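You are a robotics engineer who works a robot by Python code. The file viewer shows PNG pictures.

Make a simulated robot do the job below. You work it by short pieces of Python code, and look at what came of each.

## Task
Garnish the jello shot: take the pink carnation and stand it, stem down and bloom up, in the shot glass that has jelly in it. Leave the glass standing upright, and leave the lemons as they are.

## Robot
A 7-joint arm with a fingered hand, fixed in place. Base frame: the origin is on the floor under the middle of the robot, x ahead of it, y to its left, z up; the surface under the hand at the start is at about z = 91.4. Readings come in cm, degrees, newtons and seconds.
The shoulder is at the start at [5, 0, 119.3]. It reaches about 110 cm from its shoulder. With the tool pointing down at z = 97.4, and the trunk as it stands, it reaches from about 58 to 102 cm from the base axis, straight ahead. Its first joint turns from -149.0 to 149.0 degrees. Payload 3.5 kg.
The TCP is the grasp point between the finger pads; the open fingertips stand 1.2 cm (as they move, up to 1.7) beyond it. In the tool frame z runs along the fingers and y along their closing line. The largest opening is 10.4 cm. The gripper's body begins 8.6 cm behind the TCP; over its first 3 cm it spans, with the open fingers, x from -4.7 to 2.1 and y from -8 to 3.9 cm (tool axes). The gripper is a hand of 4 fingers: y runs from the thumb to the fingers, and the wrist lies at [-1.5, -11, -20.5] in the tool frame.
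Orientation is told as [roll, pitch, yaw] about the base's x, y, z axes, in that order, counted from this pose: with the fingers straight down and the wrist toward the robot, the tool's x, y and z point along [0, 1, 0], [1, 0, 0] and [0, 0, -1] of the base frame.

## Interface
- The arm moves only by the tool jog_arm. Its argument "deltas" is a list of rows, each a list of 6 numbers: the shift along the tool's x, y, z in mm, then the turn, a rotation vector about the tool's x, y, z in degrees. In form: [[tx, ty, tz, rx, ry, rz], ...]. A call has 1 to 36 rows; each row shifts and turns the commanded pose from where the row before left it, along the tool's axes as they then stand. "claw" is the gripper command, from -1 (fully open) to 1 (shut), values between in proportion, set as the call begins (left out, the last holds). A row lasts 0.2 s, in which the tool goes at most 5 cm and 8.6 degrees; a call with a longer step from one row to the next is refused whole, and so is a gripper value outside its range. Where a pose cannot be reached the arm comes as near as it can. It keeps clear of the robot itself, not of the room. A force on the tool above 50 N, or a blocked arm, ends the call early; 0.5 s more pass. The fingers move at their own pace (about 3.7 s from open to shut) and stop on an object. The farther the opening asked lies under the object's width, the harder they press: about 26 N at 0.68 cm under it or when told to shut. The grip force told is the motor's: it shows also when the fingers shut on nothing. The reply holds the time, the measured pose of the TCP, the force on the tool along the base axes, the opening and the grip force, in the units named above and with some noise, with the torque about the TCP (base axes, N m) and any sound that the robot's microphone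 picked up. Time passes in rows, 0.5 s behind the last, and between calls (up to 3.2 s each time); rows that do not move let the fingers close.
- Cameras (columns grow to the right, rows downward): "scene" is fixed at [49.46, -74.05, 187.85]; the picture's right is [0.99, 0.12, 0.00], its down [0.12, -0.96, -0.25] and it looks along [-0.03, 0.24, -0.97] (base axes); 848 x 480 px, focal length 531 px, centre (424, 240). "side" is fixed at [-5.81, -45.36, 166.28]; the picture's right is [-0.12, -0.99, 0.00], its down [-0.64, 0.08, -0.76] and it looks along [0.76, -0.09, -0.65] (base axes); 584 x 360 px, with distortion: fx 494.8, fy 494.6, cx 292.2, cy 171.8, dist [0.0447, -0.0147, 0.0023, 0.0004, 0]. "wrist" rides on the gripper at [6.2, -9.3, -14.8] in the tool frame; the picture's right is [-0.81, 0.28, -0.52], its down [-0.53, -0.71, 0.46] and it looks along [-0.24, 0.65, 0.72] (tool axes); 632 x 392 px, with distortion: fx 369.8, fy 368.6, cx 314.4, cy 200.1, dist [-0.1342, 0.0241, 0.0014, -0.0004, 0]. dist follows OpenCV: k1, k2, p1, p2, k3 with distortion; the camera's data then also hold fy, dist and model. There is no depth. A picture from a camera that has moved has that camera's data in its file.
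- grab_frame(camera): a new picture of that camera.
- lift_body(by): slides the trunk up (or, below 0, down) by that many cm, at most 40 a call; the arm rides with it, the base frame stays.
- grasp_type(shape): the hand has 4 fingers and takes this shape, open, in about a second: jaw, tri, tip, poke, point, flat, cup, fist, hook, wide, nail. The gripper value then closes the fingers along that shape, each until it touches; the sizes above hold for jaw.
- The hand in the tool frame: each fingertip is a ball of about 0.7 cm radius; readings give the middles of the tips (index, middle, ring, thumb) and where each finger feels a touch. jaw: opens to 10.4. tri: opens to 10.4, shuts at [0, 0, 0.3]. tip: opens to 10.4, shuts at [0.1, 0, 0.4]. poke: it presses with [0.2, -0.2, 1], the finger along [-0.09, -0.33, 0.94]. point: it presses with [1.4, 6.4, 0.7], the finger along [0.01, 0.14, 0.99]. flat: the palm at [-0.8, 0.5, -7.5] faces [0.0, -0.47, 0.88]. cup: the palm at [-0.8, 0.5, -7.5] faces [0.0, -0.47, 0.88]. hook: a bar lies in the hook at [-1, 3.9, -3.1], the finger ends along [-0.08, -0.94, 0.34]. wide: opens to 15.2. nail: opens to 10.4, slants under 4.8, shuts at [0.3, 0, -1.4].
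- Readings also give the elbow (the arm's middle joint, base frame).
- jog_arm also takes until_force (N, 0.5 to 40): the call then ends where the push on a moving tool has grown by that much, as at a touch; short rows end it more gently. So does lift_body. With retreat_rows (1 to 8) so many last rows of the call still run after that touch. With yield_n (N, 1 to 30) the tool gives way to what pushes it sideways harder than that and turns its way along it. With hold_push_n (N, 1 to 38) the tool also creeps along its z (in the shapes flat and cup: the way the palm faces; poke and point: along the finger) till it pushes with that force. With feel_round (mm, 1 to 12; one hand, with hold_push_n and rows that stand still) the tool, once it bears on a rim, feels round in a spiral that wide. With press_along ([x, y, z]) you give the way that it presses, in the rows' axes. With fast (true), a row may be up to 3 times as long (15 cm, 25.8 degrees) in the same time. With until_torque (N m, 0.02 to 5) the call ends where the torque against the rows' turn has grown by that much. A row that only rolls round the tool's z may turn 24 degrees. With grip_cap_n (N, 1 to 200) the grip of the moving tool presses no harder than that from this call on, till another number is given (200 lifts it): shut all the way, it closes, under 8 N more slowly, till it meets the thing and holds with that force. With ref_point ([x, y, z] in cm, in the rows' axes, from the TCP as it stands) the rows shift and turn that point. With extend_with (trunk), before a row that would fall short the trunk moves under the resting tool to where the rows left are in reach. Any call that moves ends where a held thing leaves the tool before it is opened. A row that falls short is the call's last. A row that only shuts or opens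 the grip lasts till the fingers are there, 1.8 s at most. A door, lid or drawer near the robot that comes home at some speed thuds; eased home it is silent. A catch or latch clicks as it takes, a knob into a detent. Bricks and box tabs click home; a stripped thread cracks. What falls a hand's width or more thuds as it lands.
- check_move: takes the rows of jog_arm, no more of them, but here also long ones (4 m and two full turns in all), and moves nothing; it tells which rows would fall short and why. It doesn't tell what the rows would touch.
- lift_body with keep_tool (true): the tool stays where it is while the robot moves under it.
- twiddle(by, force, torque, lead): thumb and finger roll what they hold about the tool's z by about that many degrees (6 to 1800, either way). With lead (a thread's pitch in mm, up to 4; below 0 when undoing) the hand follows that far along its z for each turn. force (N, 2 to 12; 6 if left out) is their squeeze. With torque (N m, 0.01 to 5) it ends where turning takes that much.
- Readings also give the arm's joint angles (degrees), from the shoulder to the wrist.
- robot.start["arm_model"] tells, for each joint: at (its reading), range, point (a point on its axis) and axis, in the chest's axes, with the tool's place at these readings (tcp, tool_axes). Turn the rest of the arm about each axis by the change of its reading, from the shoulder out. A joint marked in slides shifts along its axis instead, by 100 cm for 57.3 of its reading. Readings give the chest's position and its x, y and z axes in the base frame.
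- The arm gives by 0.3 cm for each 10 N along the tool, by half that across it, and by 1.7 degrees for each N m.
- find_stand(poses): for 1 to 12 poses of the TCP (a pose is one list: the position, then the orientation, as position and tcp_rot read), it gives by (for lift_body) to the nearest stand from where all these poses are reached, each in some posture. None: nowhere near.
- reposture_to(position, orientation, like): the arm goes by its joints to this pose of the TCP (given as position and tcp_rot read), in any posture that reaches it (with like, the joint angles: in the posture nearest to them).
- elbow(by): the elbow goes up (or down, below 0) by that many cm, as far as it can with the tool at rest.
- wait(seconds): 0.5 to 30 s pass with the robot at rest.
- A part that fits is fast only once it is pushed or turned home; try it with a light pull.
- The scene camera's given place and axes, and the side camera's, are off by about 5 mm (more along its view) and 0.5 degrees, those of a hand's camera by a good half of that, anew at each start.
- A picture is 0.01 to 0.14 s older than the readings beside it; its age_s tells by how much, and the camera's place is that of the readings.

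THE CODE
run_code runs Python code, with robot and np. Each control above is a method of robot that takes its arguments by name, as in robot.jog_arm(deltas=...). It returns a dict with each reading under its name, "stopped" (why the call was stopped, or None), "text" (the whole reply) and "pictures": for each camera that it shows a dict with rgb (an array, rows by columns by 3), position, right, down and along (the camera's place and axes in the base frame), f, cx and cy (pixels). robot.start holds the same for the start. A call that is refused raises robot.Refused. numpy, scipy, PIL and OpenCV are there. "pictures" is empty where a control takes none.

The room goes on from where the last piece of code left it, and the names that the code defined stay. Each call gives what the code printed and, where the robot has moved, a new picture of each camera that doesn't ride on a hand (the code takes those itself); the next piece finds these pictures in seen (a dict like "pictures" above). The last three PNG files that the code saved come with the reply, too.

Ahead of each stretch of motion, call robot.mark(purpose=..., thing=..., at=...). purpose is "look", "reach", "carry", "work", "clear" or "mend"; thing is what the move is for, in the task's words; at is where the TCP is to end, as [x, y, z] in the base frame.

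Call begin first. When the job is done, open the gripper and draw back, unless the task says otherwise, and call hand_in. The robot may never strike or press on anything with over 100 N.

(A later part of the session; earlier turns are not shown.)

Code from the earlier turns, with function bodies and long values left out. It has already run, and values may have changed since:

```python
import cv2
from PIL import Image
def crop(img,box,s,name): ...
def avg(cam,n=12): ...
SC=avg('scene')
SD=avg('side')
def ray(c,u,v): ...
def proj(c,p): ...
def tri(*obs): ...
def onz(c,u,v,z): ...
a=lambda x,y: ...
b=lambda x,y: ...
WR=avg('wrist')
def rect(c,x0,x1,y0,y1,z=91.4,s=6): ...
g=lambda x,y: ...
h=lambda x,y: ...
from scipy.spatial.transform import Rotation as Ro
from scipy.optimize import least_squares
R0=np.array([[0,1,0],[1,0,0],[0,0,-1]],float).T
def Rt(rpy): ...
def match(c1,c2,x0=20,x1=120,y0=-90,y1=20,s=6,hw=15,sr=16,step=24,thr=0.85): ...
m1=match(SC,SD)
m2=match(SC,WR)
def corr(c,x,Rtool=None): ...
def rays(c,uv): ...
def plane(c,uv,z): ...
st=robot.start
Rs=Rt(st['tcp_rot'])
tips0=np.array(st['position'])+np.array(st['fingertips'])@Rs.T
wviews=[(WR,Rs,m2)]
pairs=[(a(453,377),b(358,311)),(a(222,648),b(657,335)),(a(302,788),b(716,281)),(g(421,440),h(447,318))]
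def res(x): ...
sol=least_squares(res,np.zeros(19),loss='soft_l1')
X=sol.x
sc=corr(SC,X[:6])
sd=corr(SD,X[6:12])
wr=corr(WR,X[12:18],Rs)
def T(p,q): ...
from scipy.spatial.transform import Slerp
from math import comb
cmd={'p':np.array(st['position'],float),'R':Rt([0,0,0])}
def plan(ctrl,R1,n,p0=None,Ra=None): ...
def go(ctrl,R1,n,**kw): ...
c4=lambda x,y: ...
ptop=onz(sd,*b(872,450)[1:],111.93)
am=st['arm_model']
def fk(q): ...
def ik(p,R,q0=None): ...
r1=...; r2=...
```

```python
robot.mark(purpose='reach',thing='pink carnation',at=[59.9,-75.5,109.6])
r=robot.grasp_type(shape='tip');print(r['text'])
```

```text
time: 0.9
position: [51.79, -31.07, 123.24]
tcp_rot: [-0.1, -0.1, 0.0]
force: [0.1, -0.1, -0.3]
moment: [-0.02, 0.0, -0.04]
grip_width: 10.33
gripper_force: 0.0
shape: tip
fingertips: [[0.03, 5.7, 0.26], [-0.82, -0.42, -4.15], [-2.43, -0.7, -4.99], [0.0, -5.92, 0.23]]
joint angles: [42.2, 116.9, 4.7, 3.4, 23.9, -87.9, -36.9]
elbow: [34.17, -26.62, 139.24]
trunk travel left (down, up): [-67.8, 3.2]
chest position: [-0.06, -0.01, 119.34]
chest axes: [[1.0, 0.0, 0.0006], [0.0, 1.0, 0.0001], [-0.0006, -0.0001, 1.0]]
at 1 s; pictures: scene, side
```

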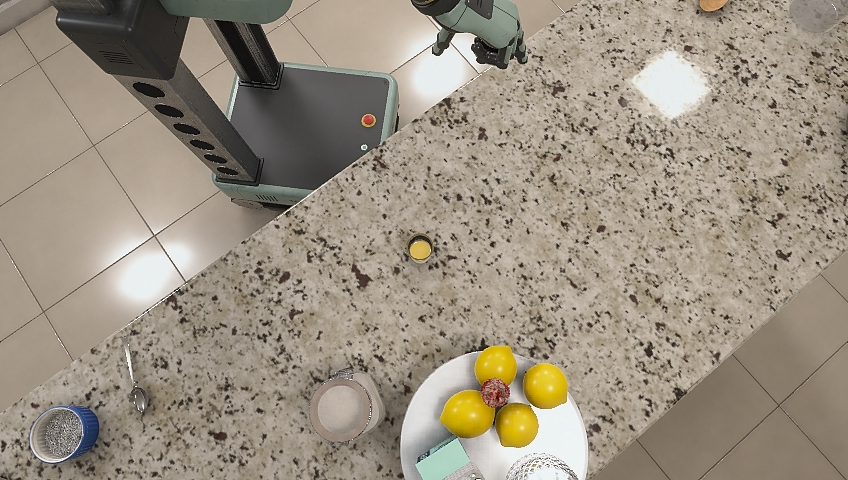

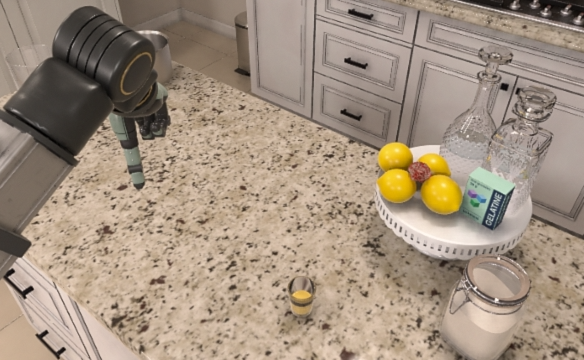

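```python
robot.mark(purpose='reach',thing='pink carnation',at=[59.9,-75.5,109.6])
Rg=Rt([-15,0,-6])
r=go([[58.5,-68,123],[60.0,-74.6,115.0]],Rg,18,claw=-0.1)
def tips(r): return np.array(r['position'])+np.array(r['fingertips'])@Rt(r['tcp_rot']).T
print(tips(r))
r_1=r;W1=avg('wrist',8);SC1=avg('scene',6);SD1=avg('side',6)
crop(W1['rgb'],(0,0,632,392),2,'a.png')
crop(SC1['rgb'],(420,330,600,480),6,'b.png')
crop(SD1['rgb'],(360,90,540,240),6,'c.png')
```

```text
time: 5.5
position: [60.07, -74.38, 115.12]
tcp_rot: [-14.8, 0.0, -5.7]
force: [-0.5, 0.1, 1.0]
moment: [-0.02, 0.03, -0.02]
grip_width: 5.57
gripper_force: 0.0
shape: tip
fingertips: [[0.05, 3.69, 0.4], [-0.87, -0.45, -4.71], [-2.56, -0.67, -5.45], [-0.03, -3.64, 0.24]]
joint angles: [57.4, 101.0, 13.2, 12.0, 21.8, -67.9, -58.8]
elbow: [44.04, -61.35, 133.4]
joints allow a turn about the tool's z of: [120.0, -10.0]
trunk travel left (down, up): [-67.8, 3.2]
chest position: [-0.02, -0.13, 119.22]
chest axes: [[1.0, 0.0, 0.0004], [0.0, 1.0, 0.0006], [-0.0004, -0.0006, 1.0]]
[[ 63.73640796 -74.80006082 114.72049836]
 [ 59.65818005 -73.97508289 119.89597597]
 [ 59.29576055 -75.39099    121.04312861]
 [ 56.43902799 -74.10834125 114.89562576]]
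at 6 s; pictures: scene, side, a.png, b.png, c.png
```

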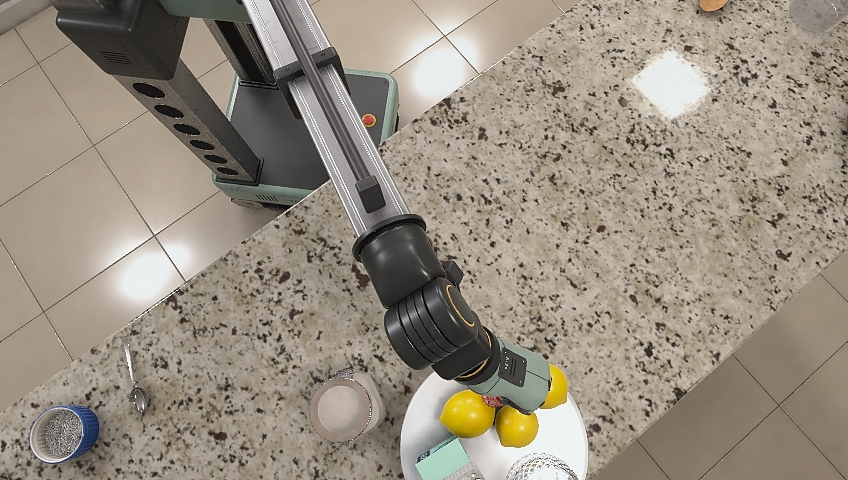

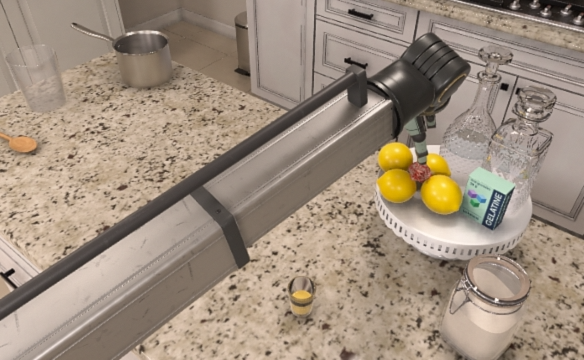

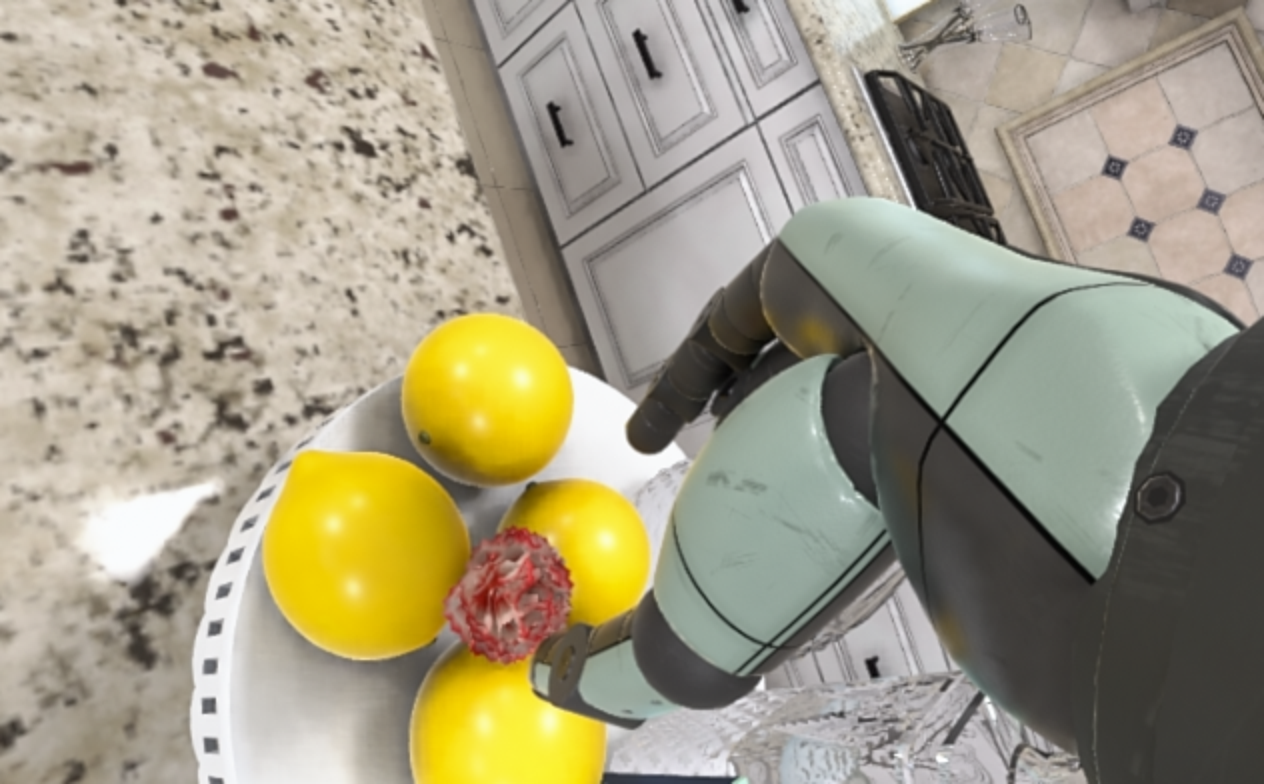

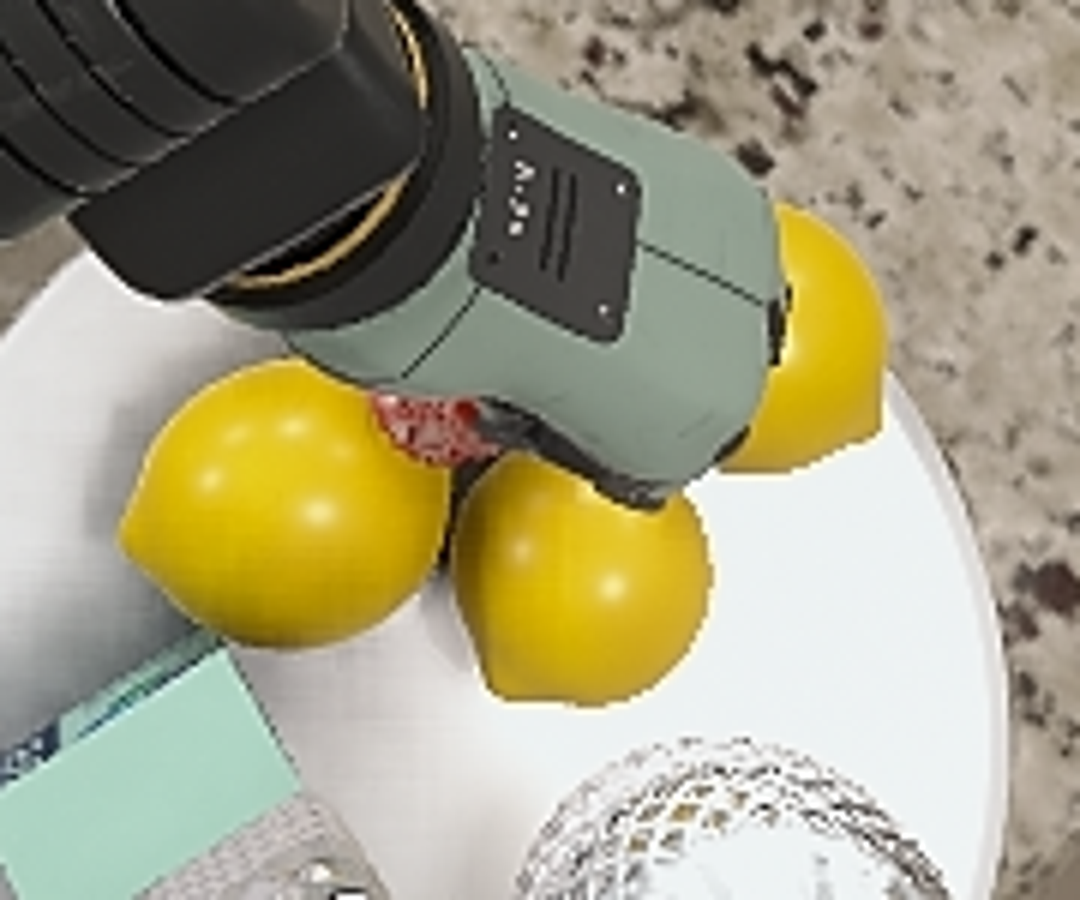

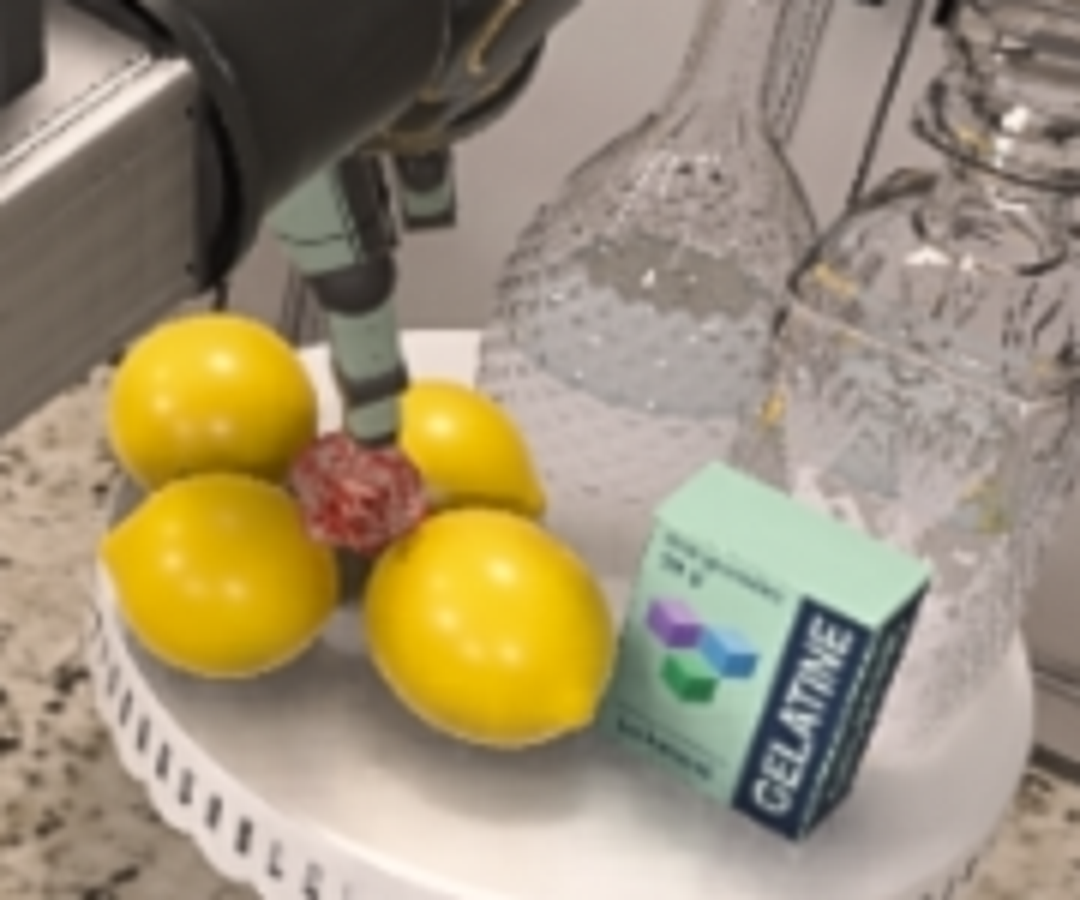

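```python
Rc=np.stack([WR['right'],WR['down'],WR['along']],1);CT=Rs.T@Rc;ct=Rs.T@(WR['position']-np.array(st['position']))
def toolpose(W):
    R=np.stack([W['right'],W['down'],W['along']],1)@CT.T;return W['position']-R@ct,R
p1,R1=toolpose(W1);print(p1,Ro.from_matrix(R1@R0.T).as_euler('xyz',degrees=True))
m3=match(SC,W1);print(len(m3))
wviews=[(WR,Rs,m2),(W1,R1,m3)]
w1=corr(W1,X[12:18],R1)
print('pred bloom',(proj(w1,np.array([59.87,-75.51,109.26]))+.5)*2,'L2',(proj(w1,np.array([67.4,-73.61,106.78]))+.5)*2,'tips',(proj(w1,tips(r_1))+.5)*2)
sol=least_squares(res,X,loss='soft_l1');X=sol.x;print(X.round(2),np.std(sol.fun))
sc=corr(SC,X[:6]);sd=corr(SD,X[6:12]);w1=corr(W1,X[12:18],R1)
def T3(p,q,u,v): return tri((sc,)+p[1:],(sd,)+q[1:],(w1,u/2-.5,v/2-.5)),tri((sc,)+p[1:],(w1,u/2-.5,v/2-.5))
print('bloom',T3(a(453,377),b(358,311),509,595))
print('L1',T3(a(455,222),b(225,395),366,555))
print('L2',T3(a(752,335),b(213,225),487,399))
print('rim',T(g(421,440),h(447,318)))
print('tips',(proj(w1,tips(r_1))+.5)*2)
print('tips side',((proj(sd,tips(r_1))+.5-[360,90])*6).round())
crop(W1['rgb'],(200,190,370,370),6,'a.png')
```

```text
[ 59.857993   -74.44809258 115.136204  ] [-14.96500747   0.06211198  -5.83393796]
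24
pred bloom [[514.93434111 588.71250714]] L2 [[496.30036425 392.5826894 ]] tips [[652.59887807 428.11180521]
 [773.49094822 494.38557927]
 [858.28010519 530.74564694]
 [576.18613597 667.58649174]]
[ 0.17 -0.3  -0.12  0.    0.16 -0.21  0.73  0.4  -0.39 -0.19 -0.35  0.
 -0.08 -0.15 -0.15 -0.05 -0.15  0.34 -0.01] 0.2023026727076771
bloom ((array([ 59.7 , -75.59, 109.2 ]), [0.03, 0.06, 0.07]), (array([ 59.72, -75.59, 109.08]), [0.03, 0.03]))
L1 ((array([ 59.78, -71.97, 106.19]), [0.08, 0.08, 0.06]), (array([ 59.81, -71.95, 106.08]), [0.05, 0.05]))
L2 ((array([ 67.23, -73.71, 106.62]), [0.05, 0.13, 0.16]), (array([ 67.34, -73.75, 106.24]), [0.0, 0.0]))
rim (array([ 45.99, -52.79,  97.4 ]), [0.01, 0.01])
tips [[649.23111077 426.31493287]
 [769.96068047 492.54740654]
 [855.19601228 528.82399844]
 [572.6466636  666.88370579]]
tips side [[318. 264.]
 [364. 198.]
 [427. 166.]
 [375. 413.]]
at 6 s; pictures: a.png
```

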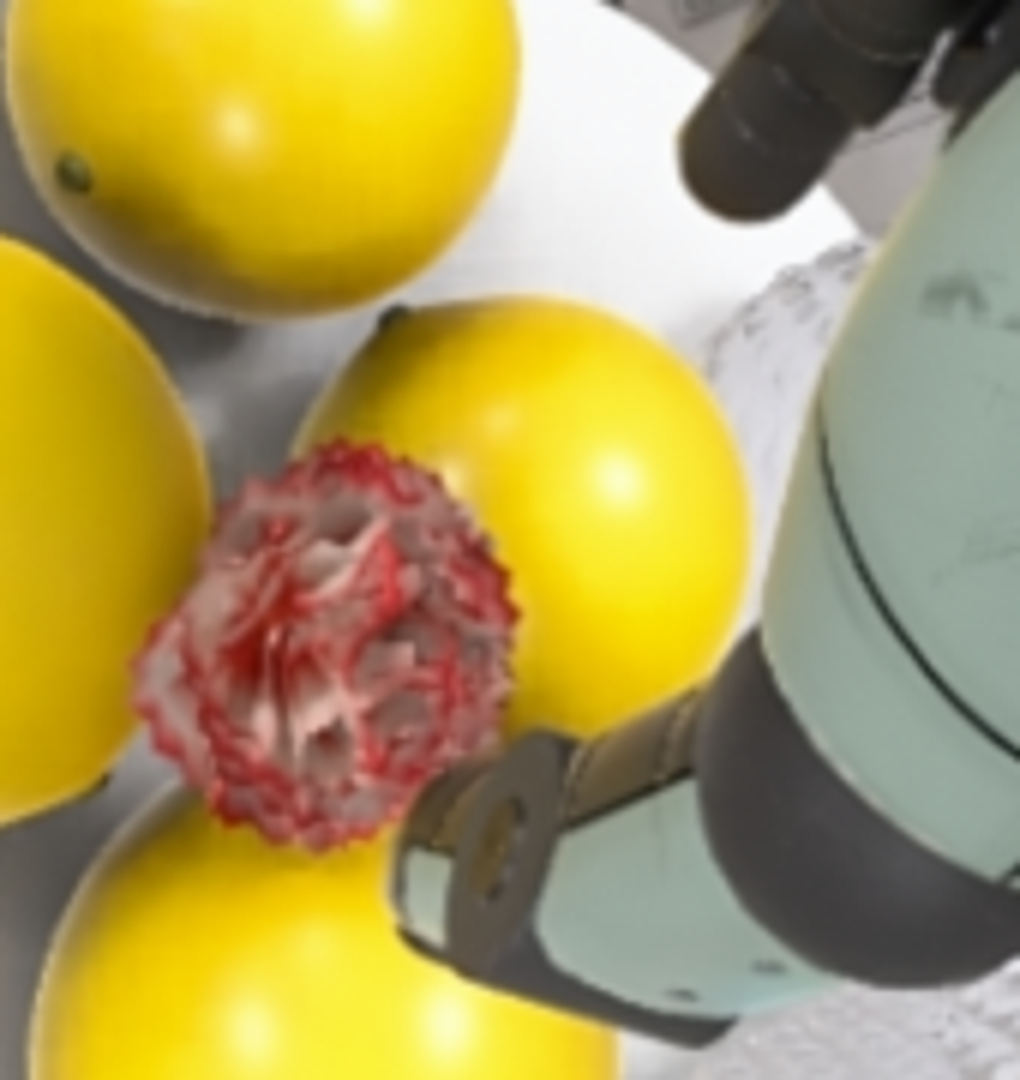

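```python
Rg=Rt([-15,0,-7.5])
robot.mark(purpose='reach',thing='pink carnation',at=[59.8,-75.55,109.4])
r=go([[59.8,-75.5,112],[59.8,-75.55,109.4]],Rg,8)
print(tips(r))
r_2=r;W2=avg('wrist',8);SC2=avg('scene',6);SD2=avg('side',6)
p2,R2=toolpose(W2);print(p2)
w2=corr(W2,X[12:18],R2);print((proj(w2,np.array([59.72,-75.59,109.15]))+.5-[200,150])*5)
crop(W2['rgb'],(200,150,420,392),5,'a.png')
crop(SC2['rgb'],(420,330,600,480),6,'b.png')
crop(SD2['rgb'],(360,90,540,240),6,'c.png')
```

```text
time: 7.5
position: [59.85, -75.49, 109.55]
tcp_rot: [-15.0, -0.1, -7.3]
force: [0.0, 0.4, 0.1]
moment: [0.03, -0.04, -0.01]
grip_width: 5.57
gripper_force: 0.1
shape: tip
fingertips: [[0.05, 3.69, 0.4], [-0.87, -0.45, -4.71], [-2.56, -0.67, -5.45], [-0.03, -3.64, 0.24]]
joint angles: [57.6, 97.2, 13.1, 11.9, 21.7, -63.7, -59.1]
elbow: [44.2, -61.71, 128.57]
joints allow a turn about the tool's z of: [120.0, -20.0]
trunk travel left (down, up): [-67.8, 3.2]
chest position: [-0.02, -0.13, 119.22]
chest axes: [[1.0, 0.0, 0.0004], [0.0, 1.0, 0.0007], [-0.0004, -0.0007, 1.0]]
[[ 63.50375825 -76.01373989 109.15712959]
 [ 59.44349945 -75.05614933 114.32389054]
 [ 59.04020241 -76.45714899 115.47569411]
 [ 56.22832275 -75.11789119 109.31958972]]
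[ 59.789516   -75.39055205 109.55516044]
[[540.42788803 617.30126855]]
at 8 s; pictures: scene, side, a.png, b.png, c.png
```

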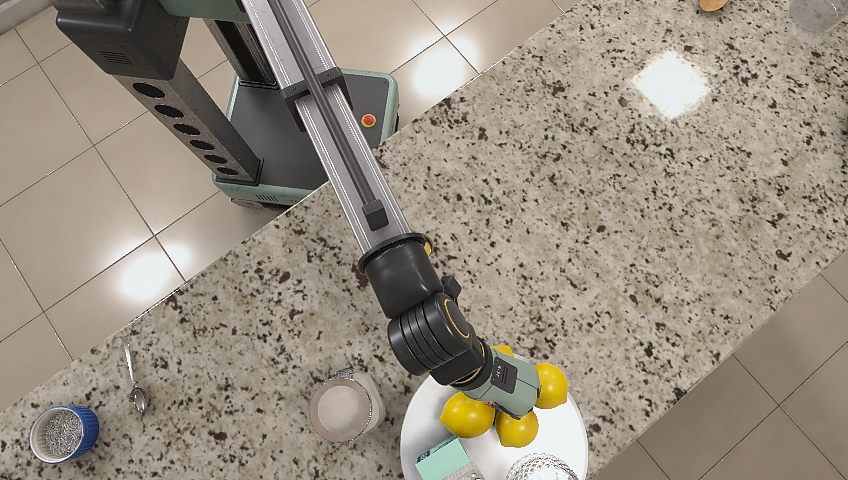

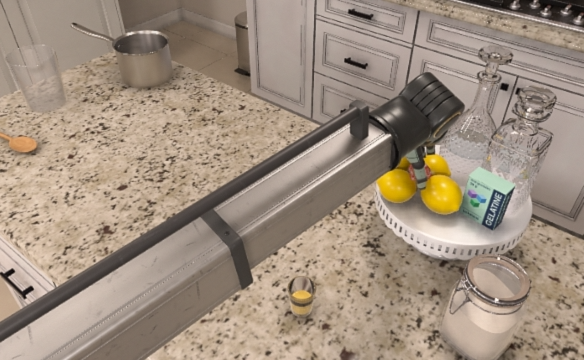

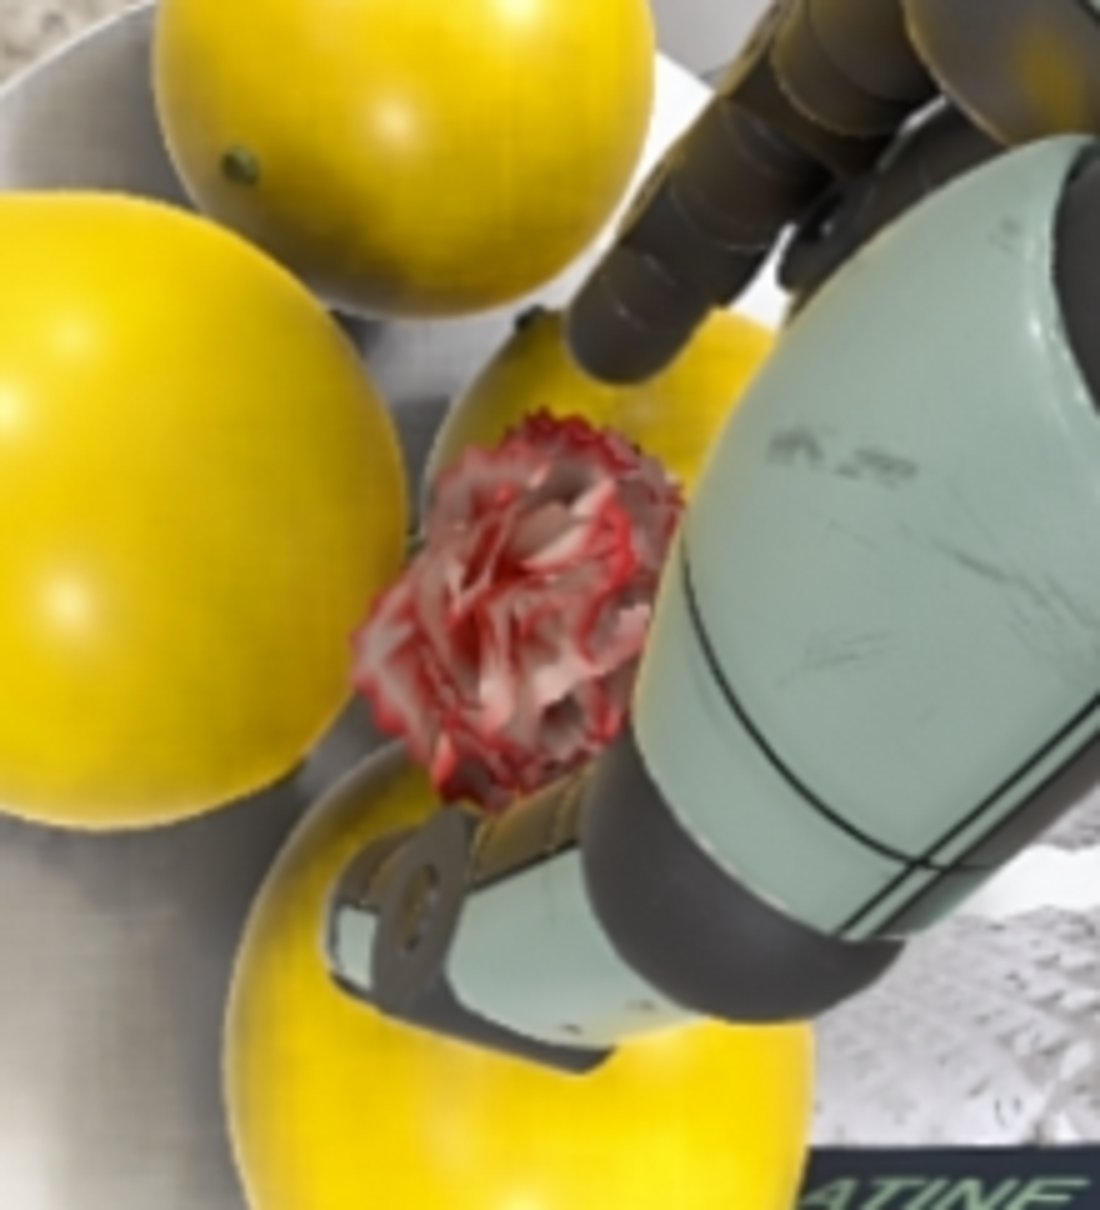

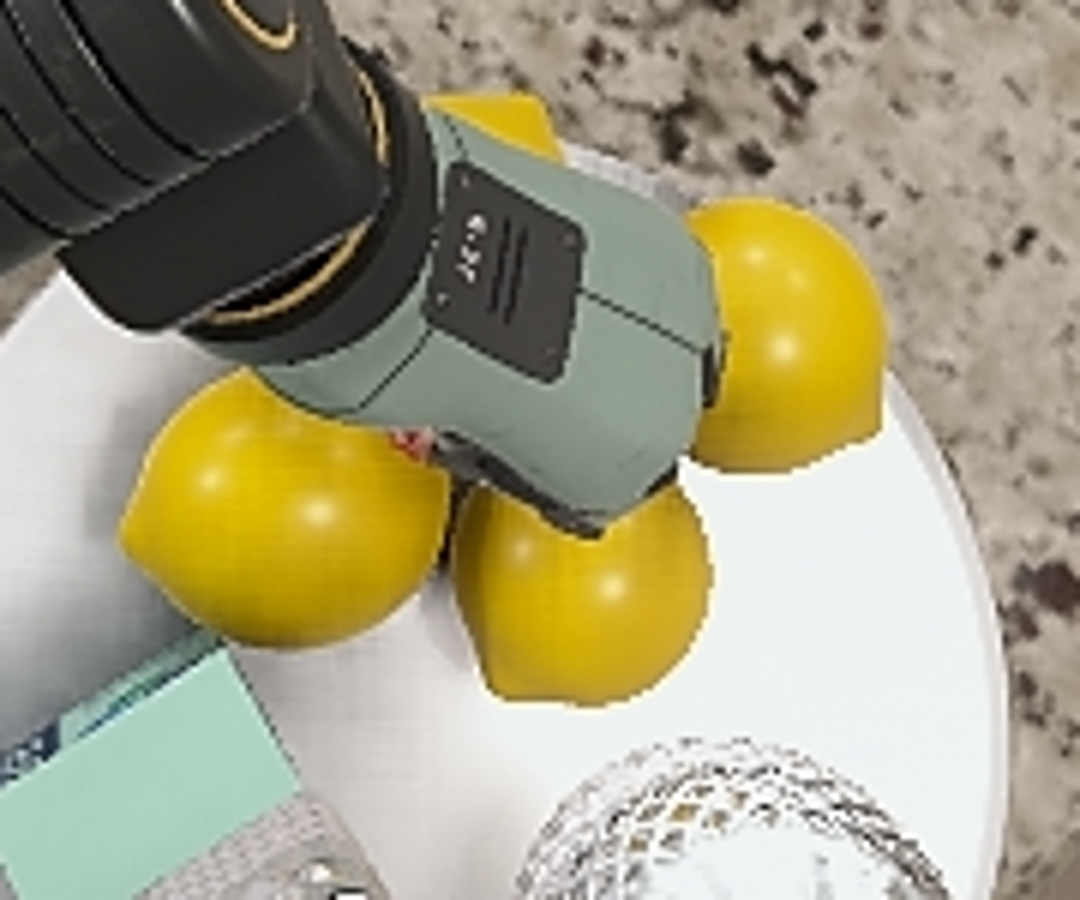

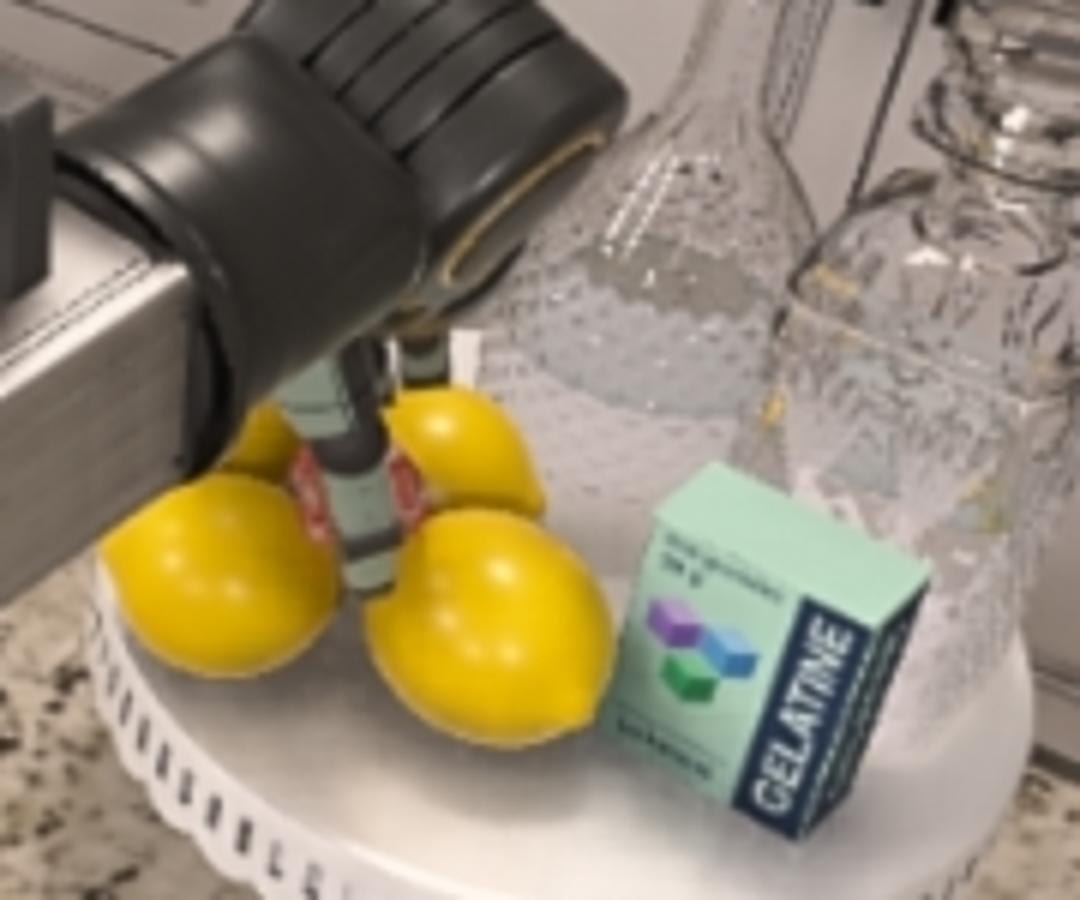

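```python
robot.mark(purpose='reach',thing='pink carnation',at=[59.8,-75.55,109.4])
r=robot.jog_arm(deltas=[[0]*6]*5,claw=1,grip_cap_n=3);print(r['text']);print(tips(r))
r_3=r;W3=avg('wrist',8);SD3=avg('side',6)
crop(W3['rgb'],(200,150,420,392),5,'a.png')
crop(SD3['rgb'],(360,90,540,240),6,'c.png')
```

```text
time: 9.8
position: [59.86, -75.51, 109.53]
tcp_rot: [-15.0, -0.1, -7.3]
force: [0.0, -0.6, -0.4]
mean force: [-0.27, -0.04, 0.04]
moment: [-0.01, 0.0, -0.01]
grip_width: 2.69
gripper_force: 3.1
shape: tip
fingertips: [[0.0, 1.76, 0.4], [-0.97, -0.41, -5.17], [-2.59, -0.53, -6.02], [0.01, -2.13, 0.29]]
touch: [[-0.17, 1.37, 0.38], -, -, [-0.04, -1.46, 0.45]]
joint angles: [57.6, 97.2, 13.1, 11.9, 21.7, -63.7, -59.1]
elbow: [44.2, -61.71, 128.57]
joints allow a turn about the tool's z of: [120.0, -20.0]
trunk travel left (down, up): [-67.8, 3.2]
chest position: [-0.02, -0.13, 119.22]
chest axes: [[1.0, 0.0, 0.0005], [0.0, 1.0, 0.0007], [-0.0005, -0.0007, 1.0]]
[[ 61.59324574 -75.83640752 109.14670204]
 [ 59.49521555 -75.05884554 114.77416742]
 [ 59.20316422 -76.37722601 116.0142799 ]
 [ 57.73944767 -75.30428367 109.2435762 ]]
at 10 s; pictures: scene, side, a.png, c.png
```

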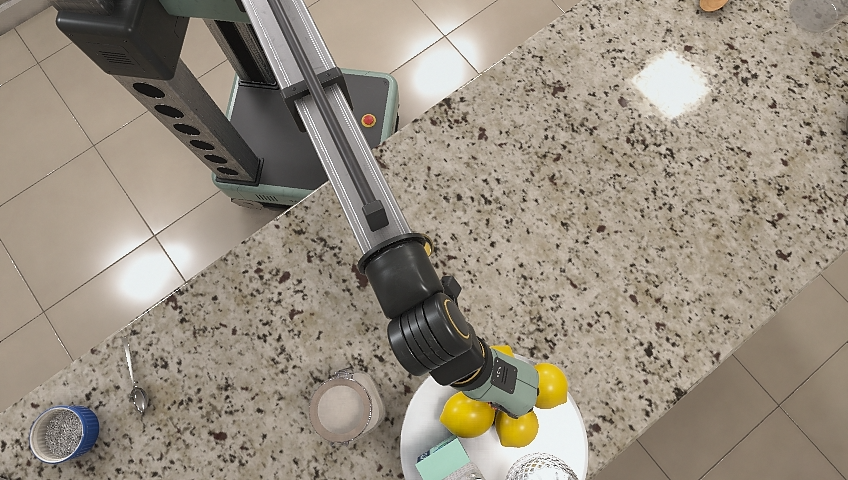

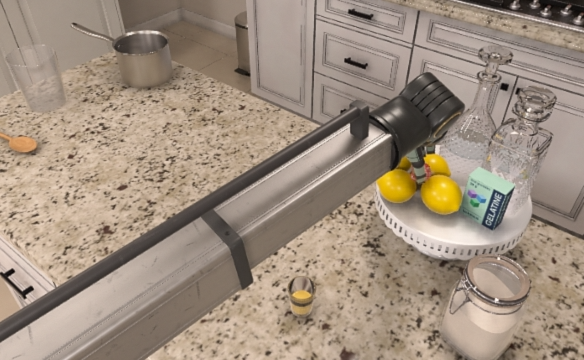

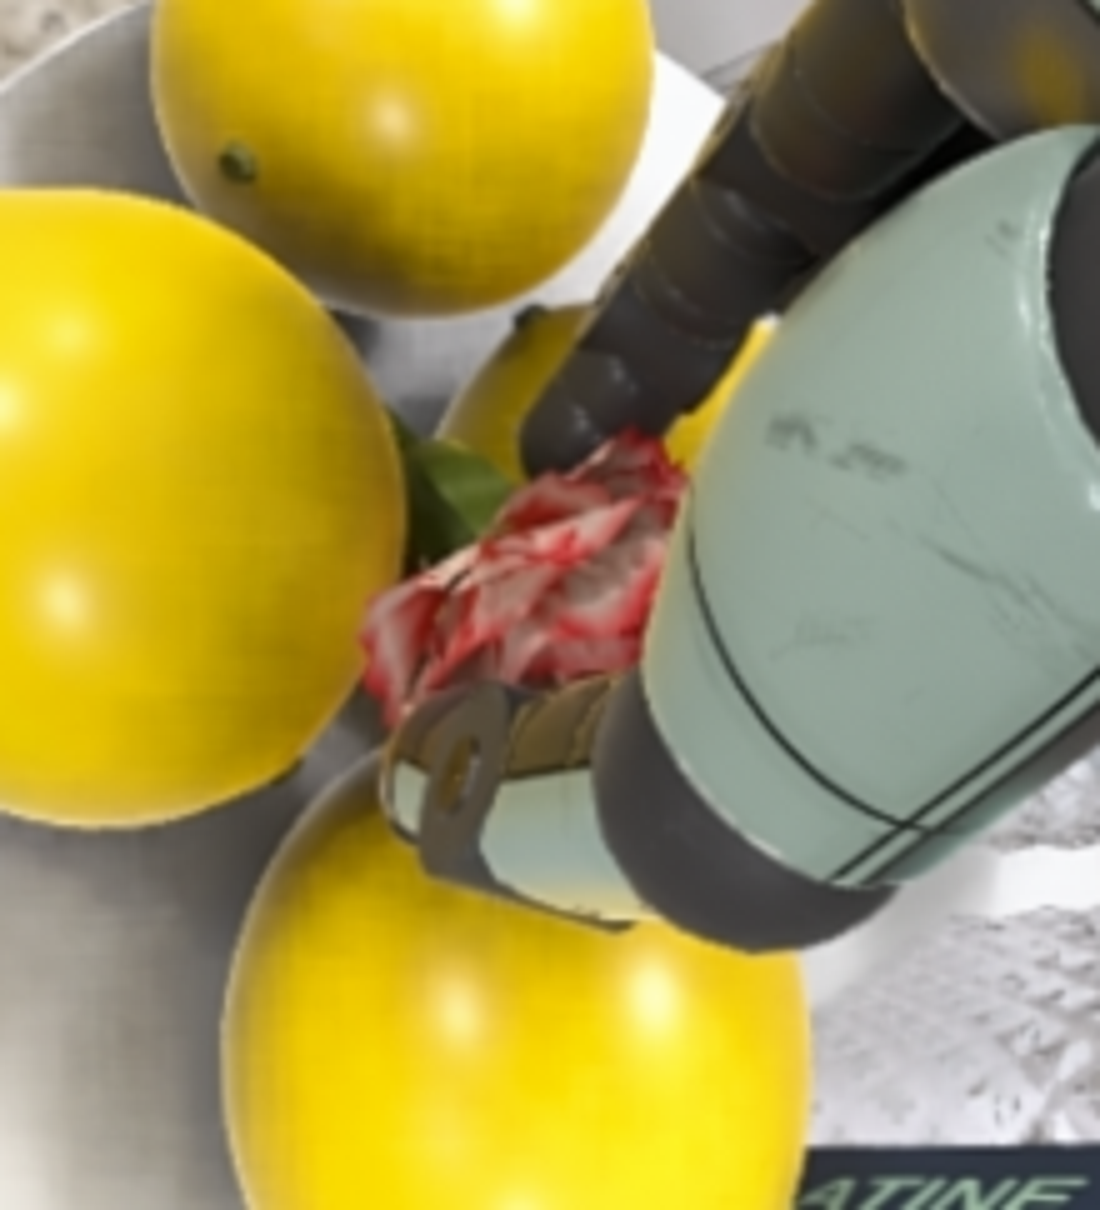

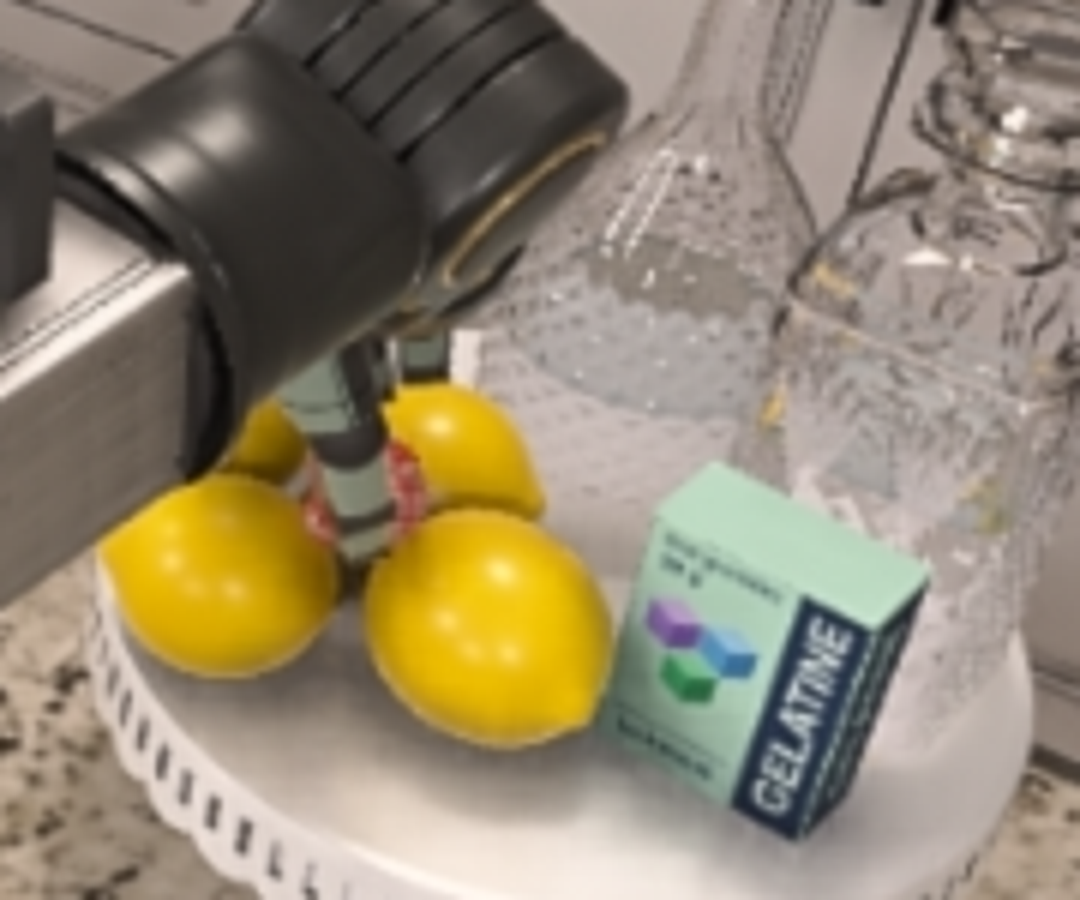

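```python
W3b=avg('wrist',16);SD3b=avg('side',16);SC3b=avg('scene',8)
def gam(im,g=0.6): return (255*(im/255.)**g).astype(np.uint8)
def cr(img,box,s): 
    im=Image.fromarray(img).crop(box);return np.array(im.resize((im.width*s,im.height*s),Image.BICUBIC))
Image.fromarray(np.hstack([cr(gam(W['rgb']),(255,205,355,325),8) for W in(W2,W3b)])).save('a.png')
Image.fromarray(np.hstack([cr(gam(W['rgb']),(395,145,445,205),12) for W in(SD,SD2,SD3b)])).save('b.png')
Image.fromarray(np.hstack([cr(gam(W['rgb']),(470,370,530,425),12) for W in(SC,SC3b)])).save('c.png')
print(np.abs(W3b['rgb'][205:325,255:355].astype(float)-W3['rgb'][205:325,255:355]).mean())
```

```text
1.6045
at 10 s; pictures: a.png, b.png, c.png
```

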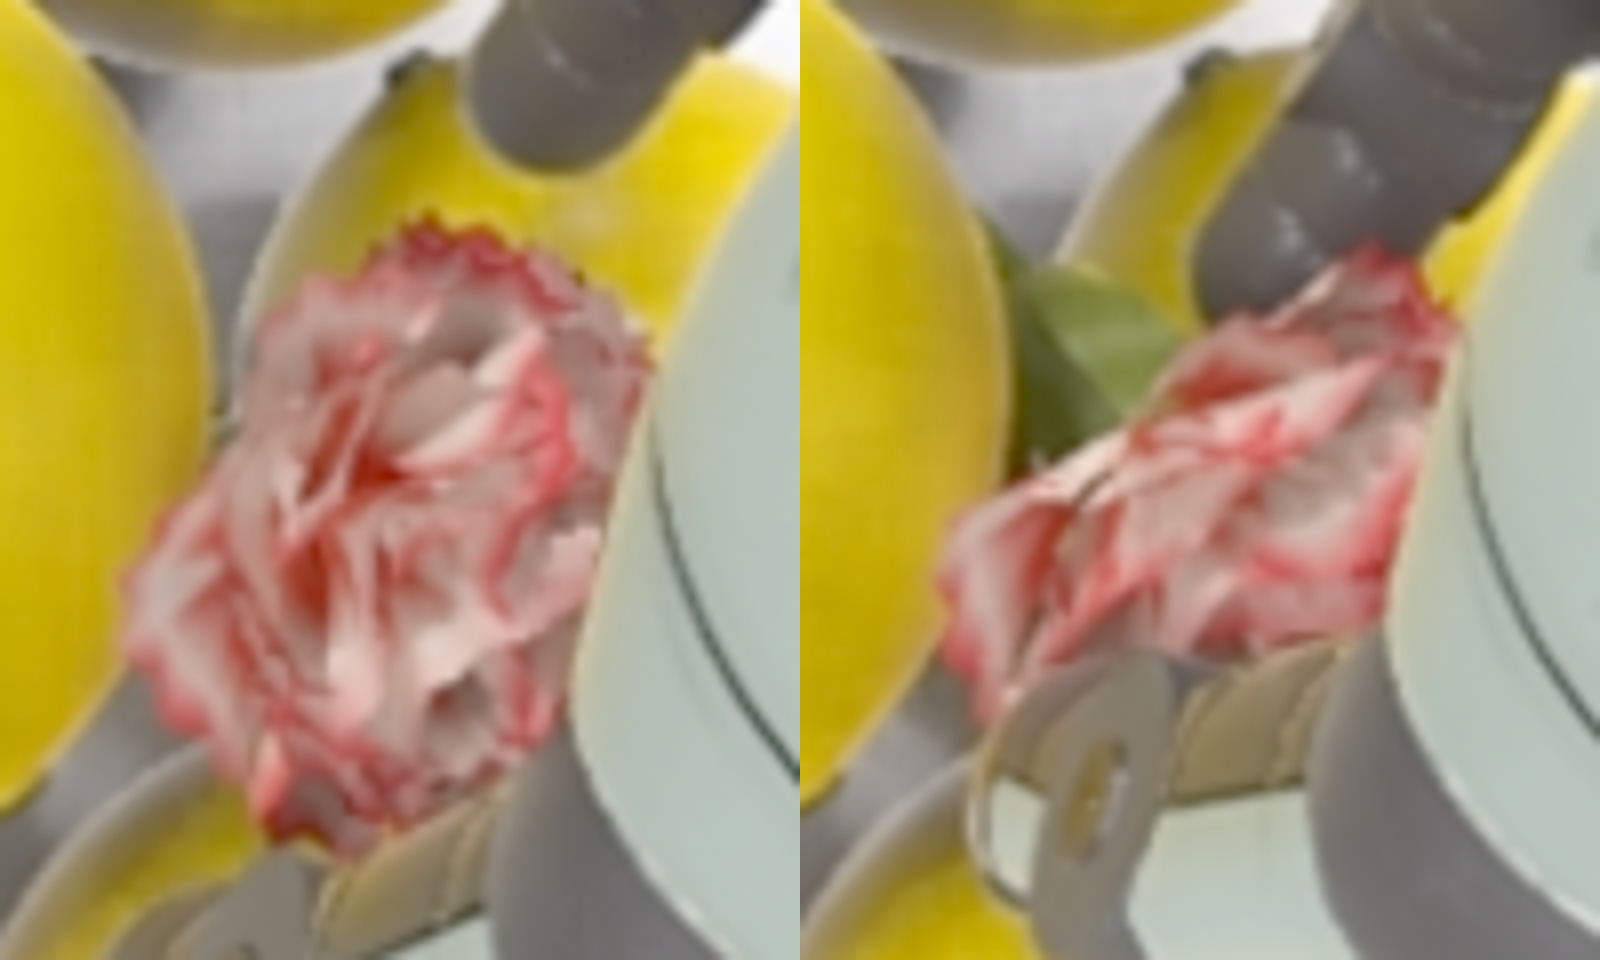

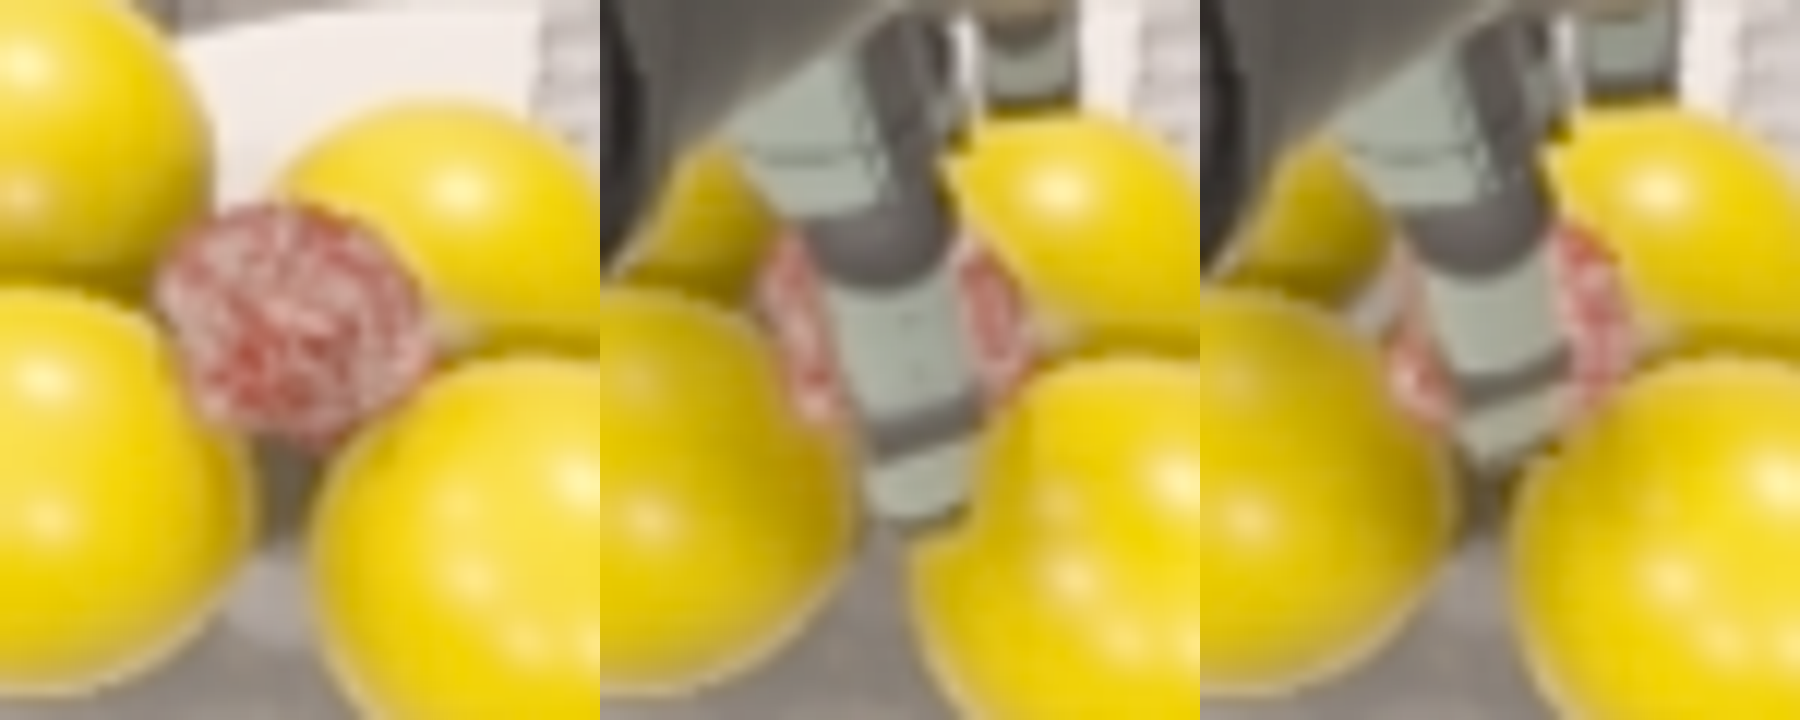

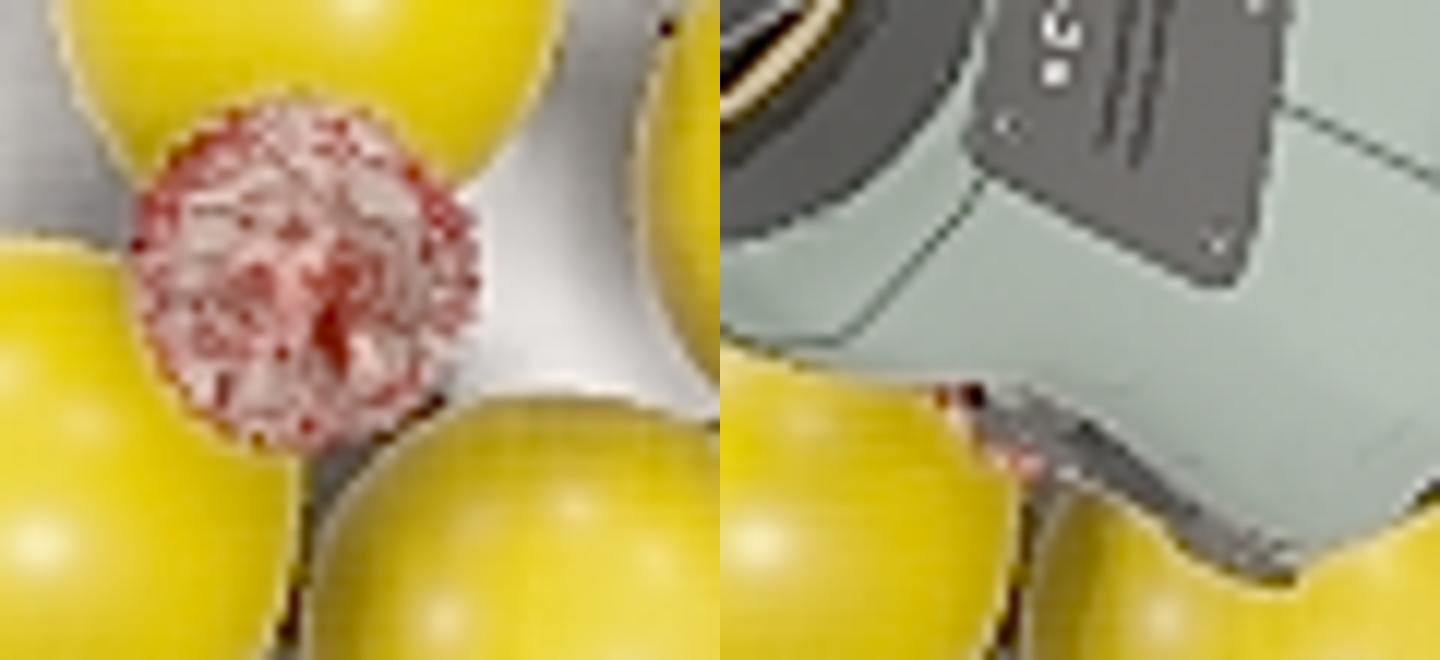

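```python
robot.mark(purpose='carry',thing='pink carnation',at=[57.5,-74.0,117.0])
r=go([[58.6,-75.8,113.5],[57.5,-74.0,117.0]],Rg,9)
print(tips(r))
r_4=r;W4=avg('wrist',8);SD4=avg('side',10);SC4=avg('scene',6)
crop(W4['rgb'],(180,130,420,350),5,'a.png')
crop(SC4['rgb'],(420,310,600,460),6,'b.png')
crop(SD4['rgb'],(370,110,470,210),10,'c.png')
```

```text
time: 12.0
position: [57.44, -73.89, 117.15]
tcp_rot: [-15.0, -0.1, -7.3]
force: [0.0, -0.1, 0.2]
moment: [0.0, -0.01, 0.01]
grip_width: 2.69
gripper_force: 3.5
shape: tip
fingertips: [[0.0, 1.76, 0.4], [-0.92, -0.37, -5.33], [-2.46, -0.56, -6.06], [0.01, -2.13, 0.29]]
touch: [[-0.31, 1.32, 0.35], -, -, [0.01, -1.53, 0.43]]
joint angles: [58.4, 102.6, 12.7, 11.6, 21.3, -69.0, -57.8]
elbow: [41.98, -60.26, 135.33]
joints allow a turn about the tool's z of: [130.0, -20.0]
trunk travel left (down, up): [-67.8, 3.2]
chest position: [-0.03, -0.13, 119.22]
chest axes: [[1.0, 0.0, 0.0005], [0.0, 1.0, 0.0007], [-0.0005, -0.0007, 1.0]]
[[ 59.17324574 -74.21640752 116.76670204]
 [ 57.12604475 -73.3549165  122.5358442 ]
 [ 56.77066981 -74.61859158 123.63921809]
 [ 55.31944767 -73.68428367 116.8635762 ]]
at 12 s; pictures: scene, side, a.png, b.png, c.png
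```

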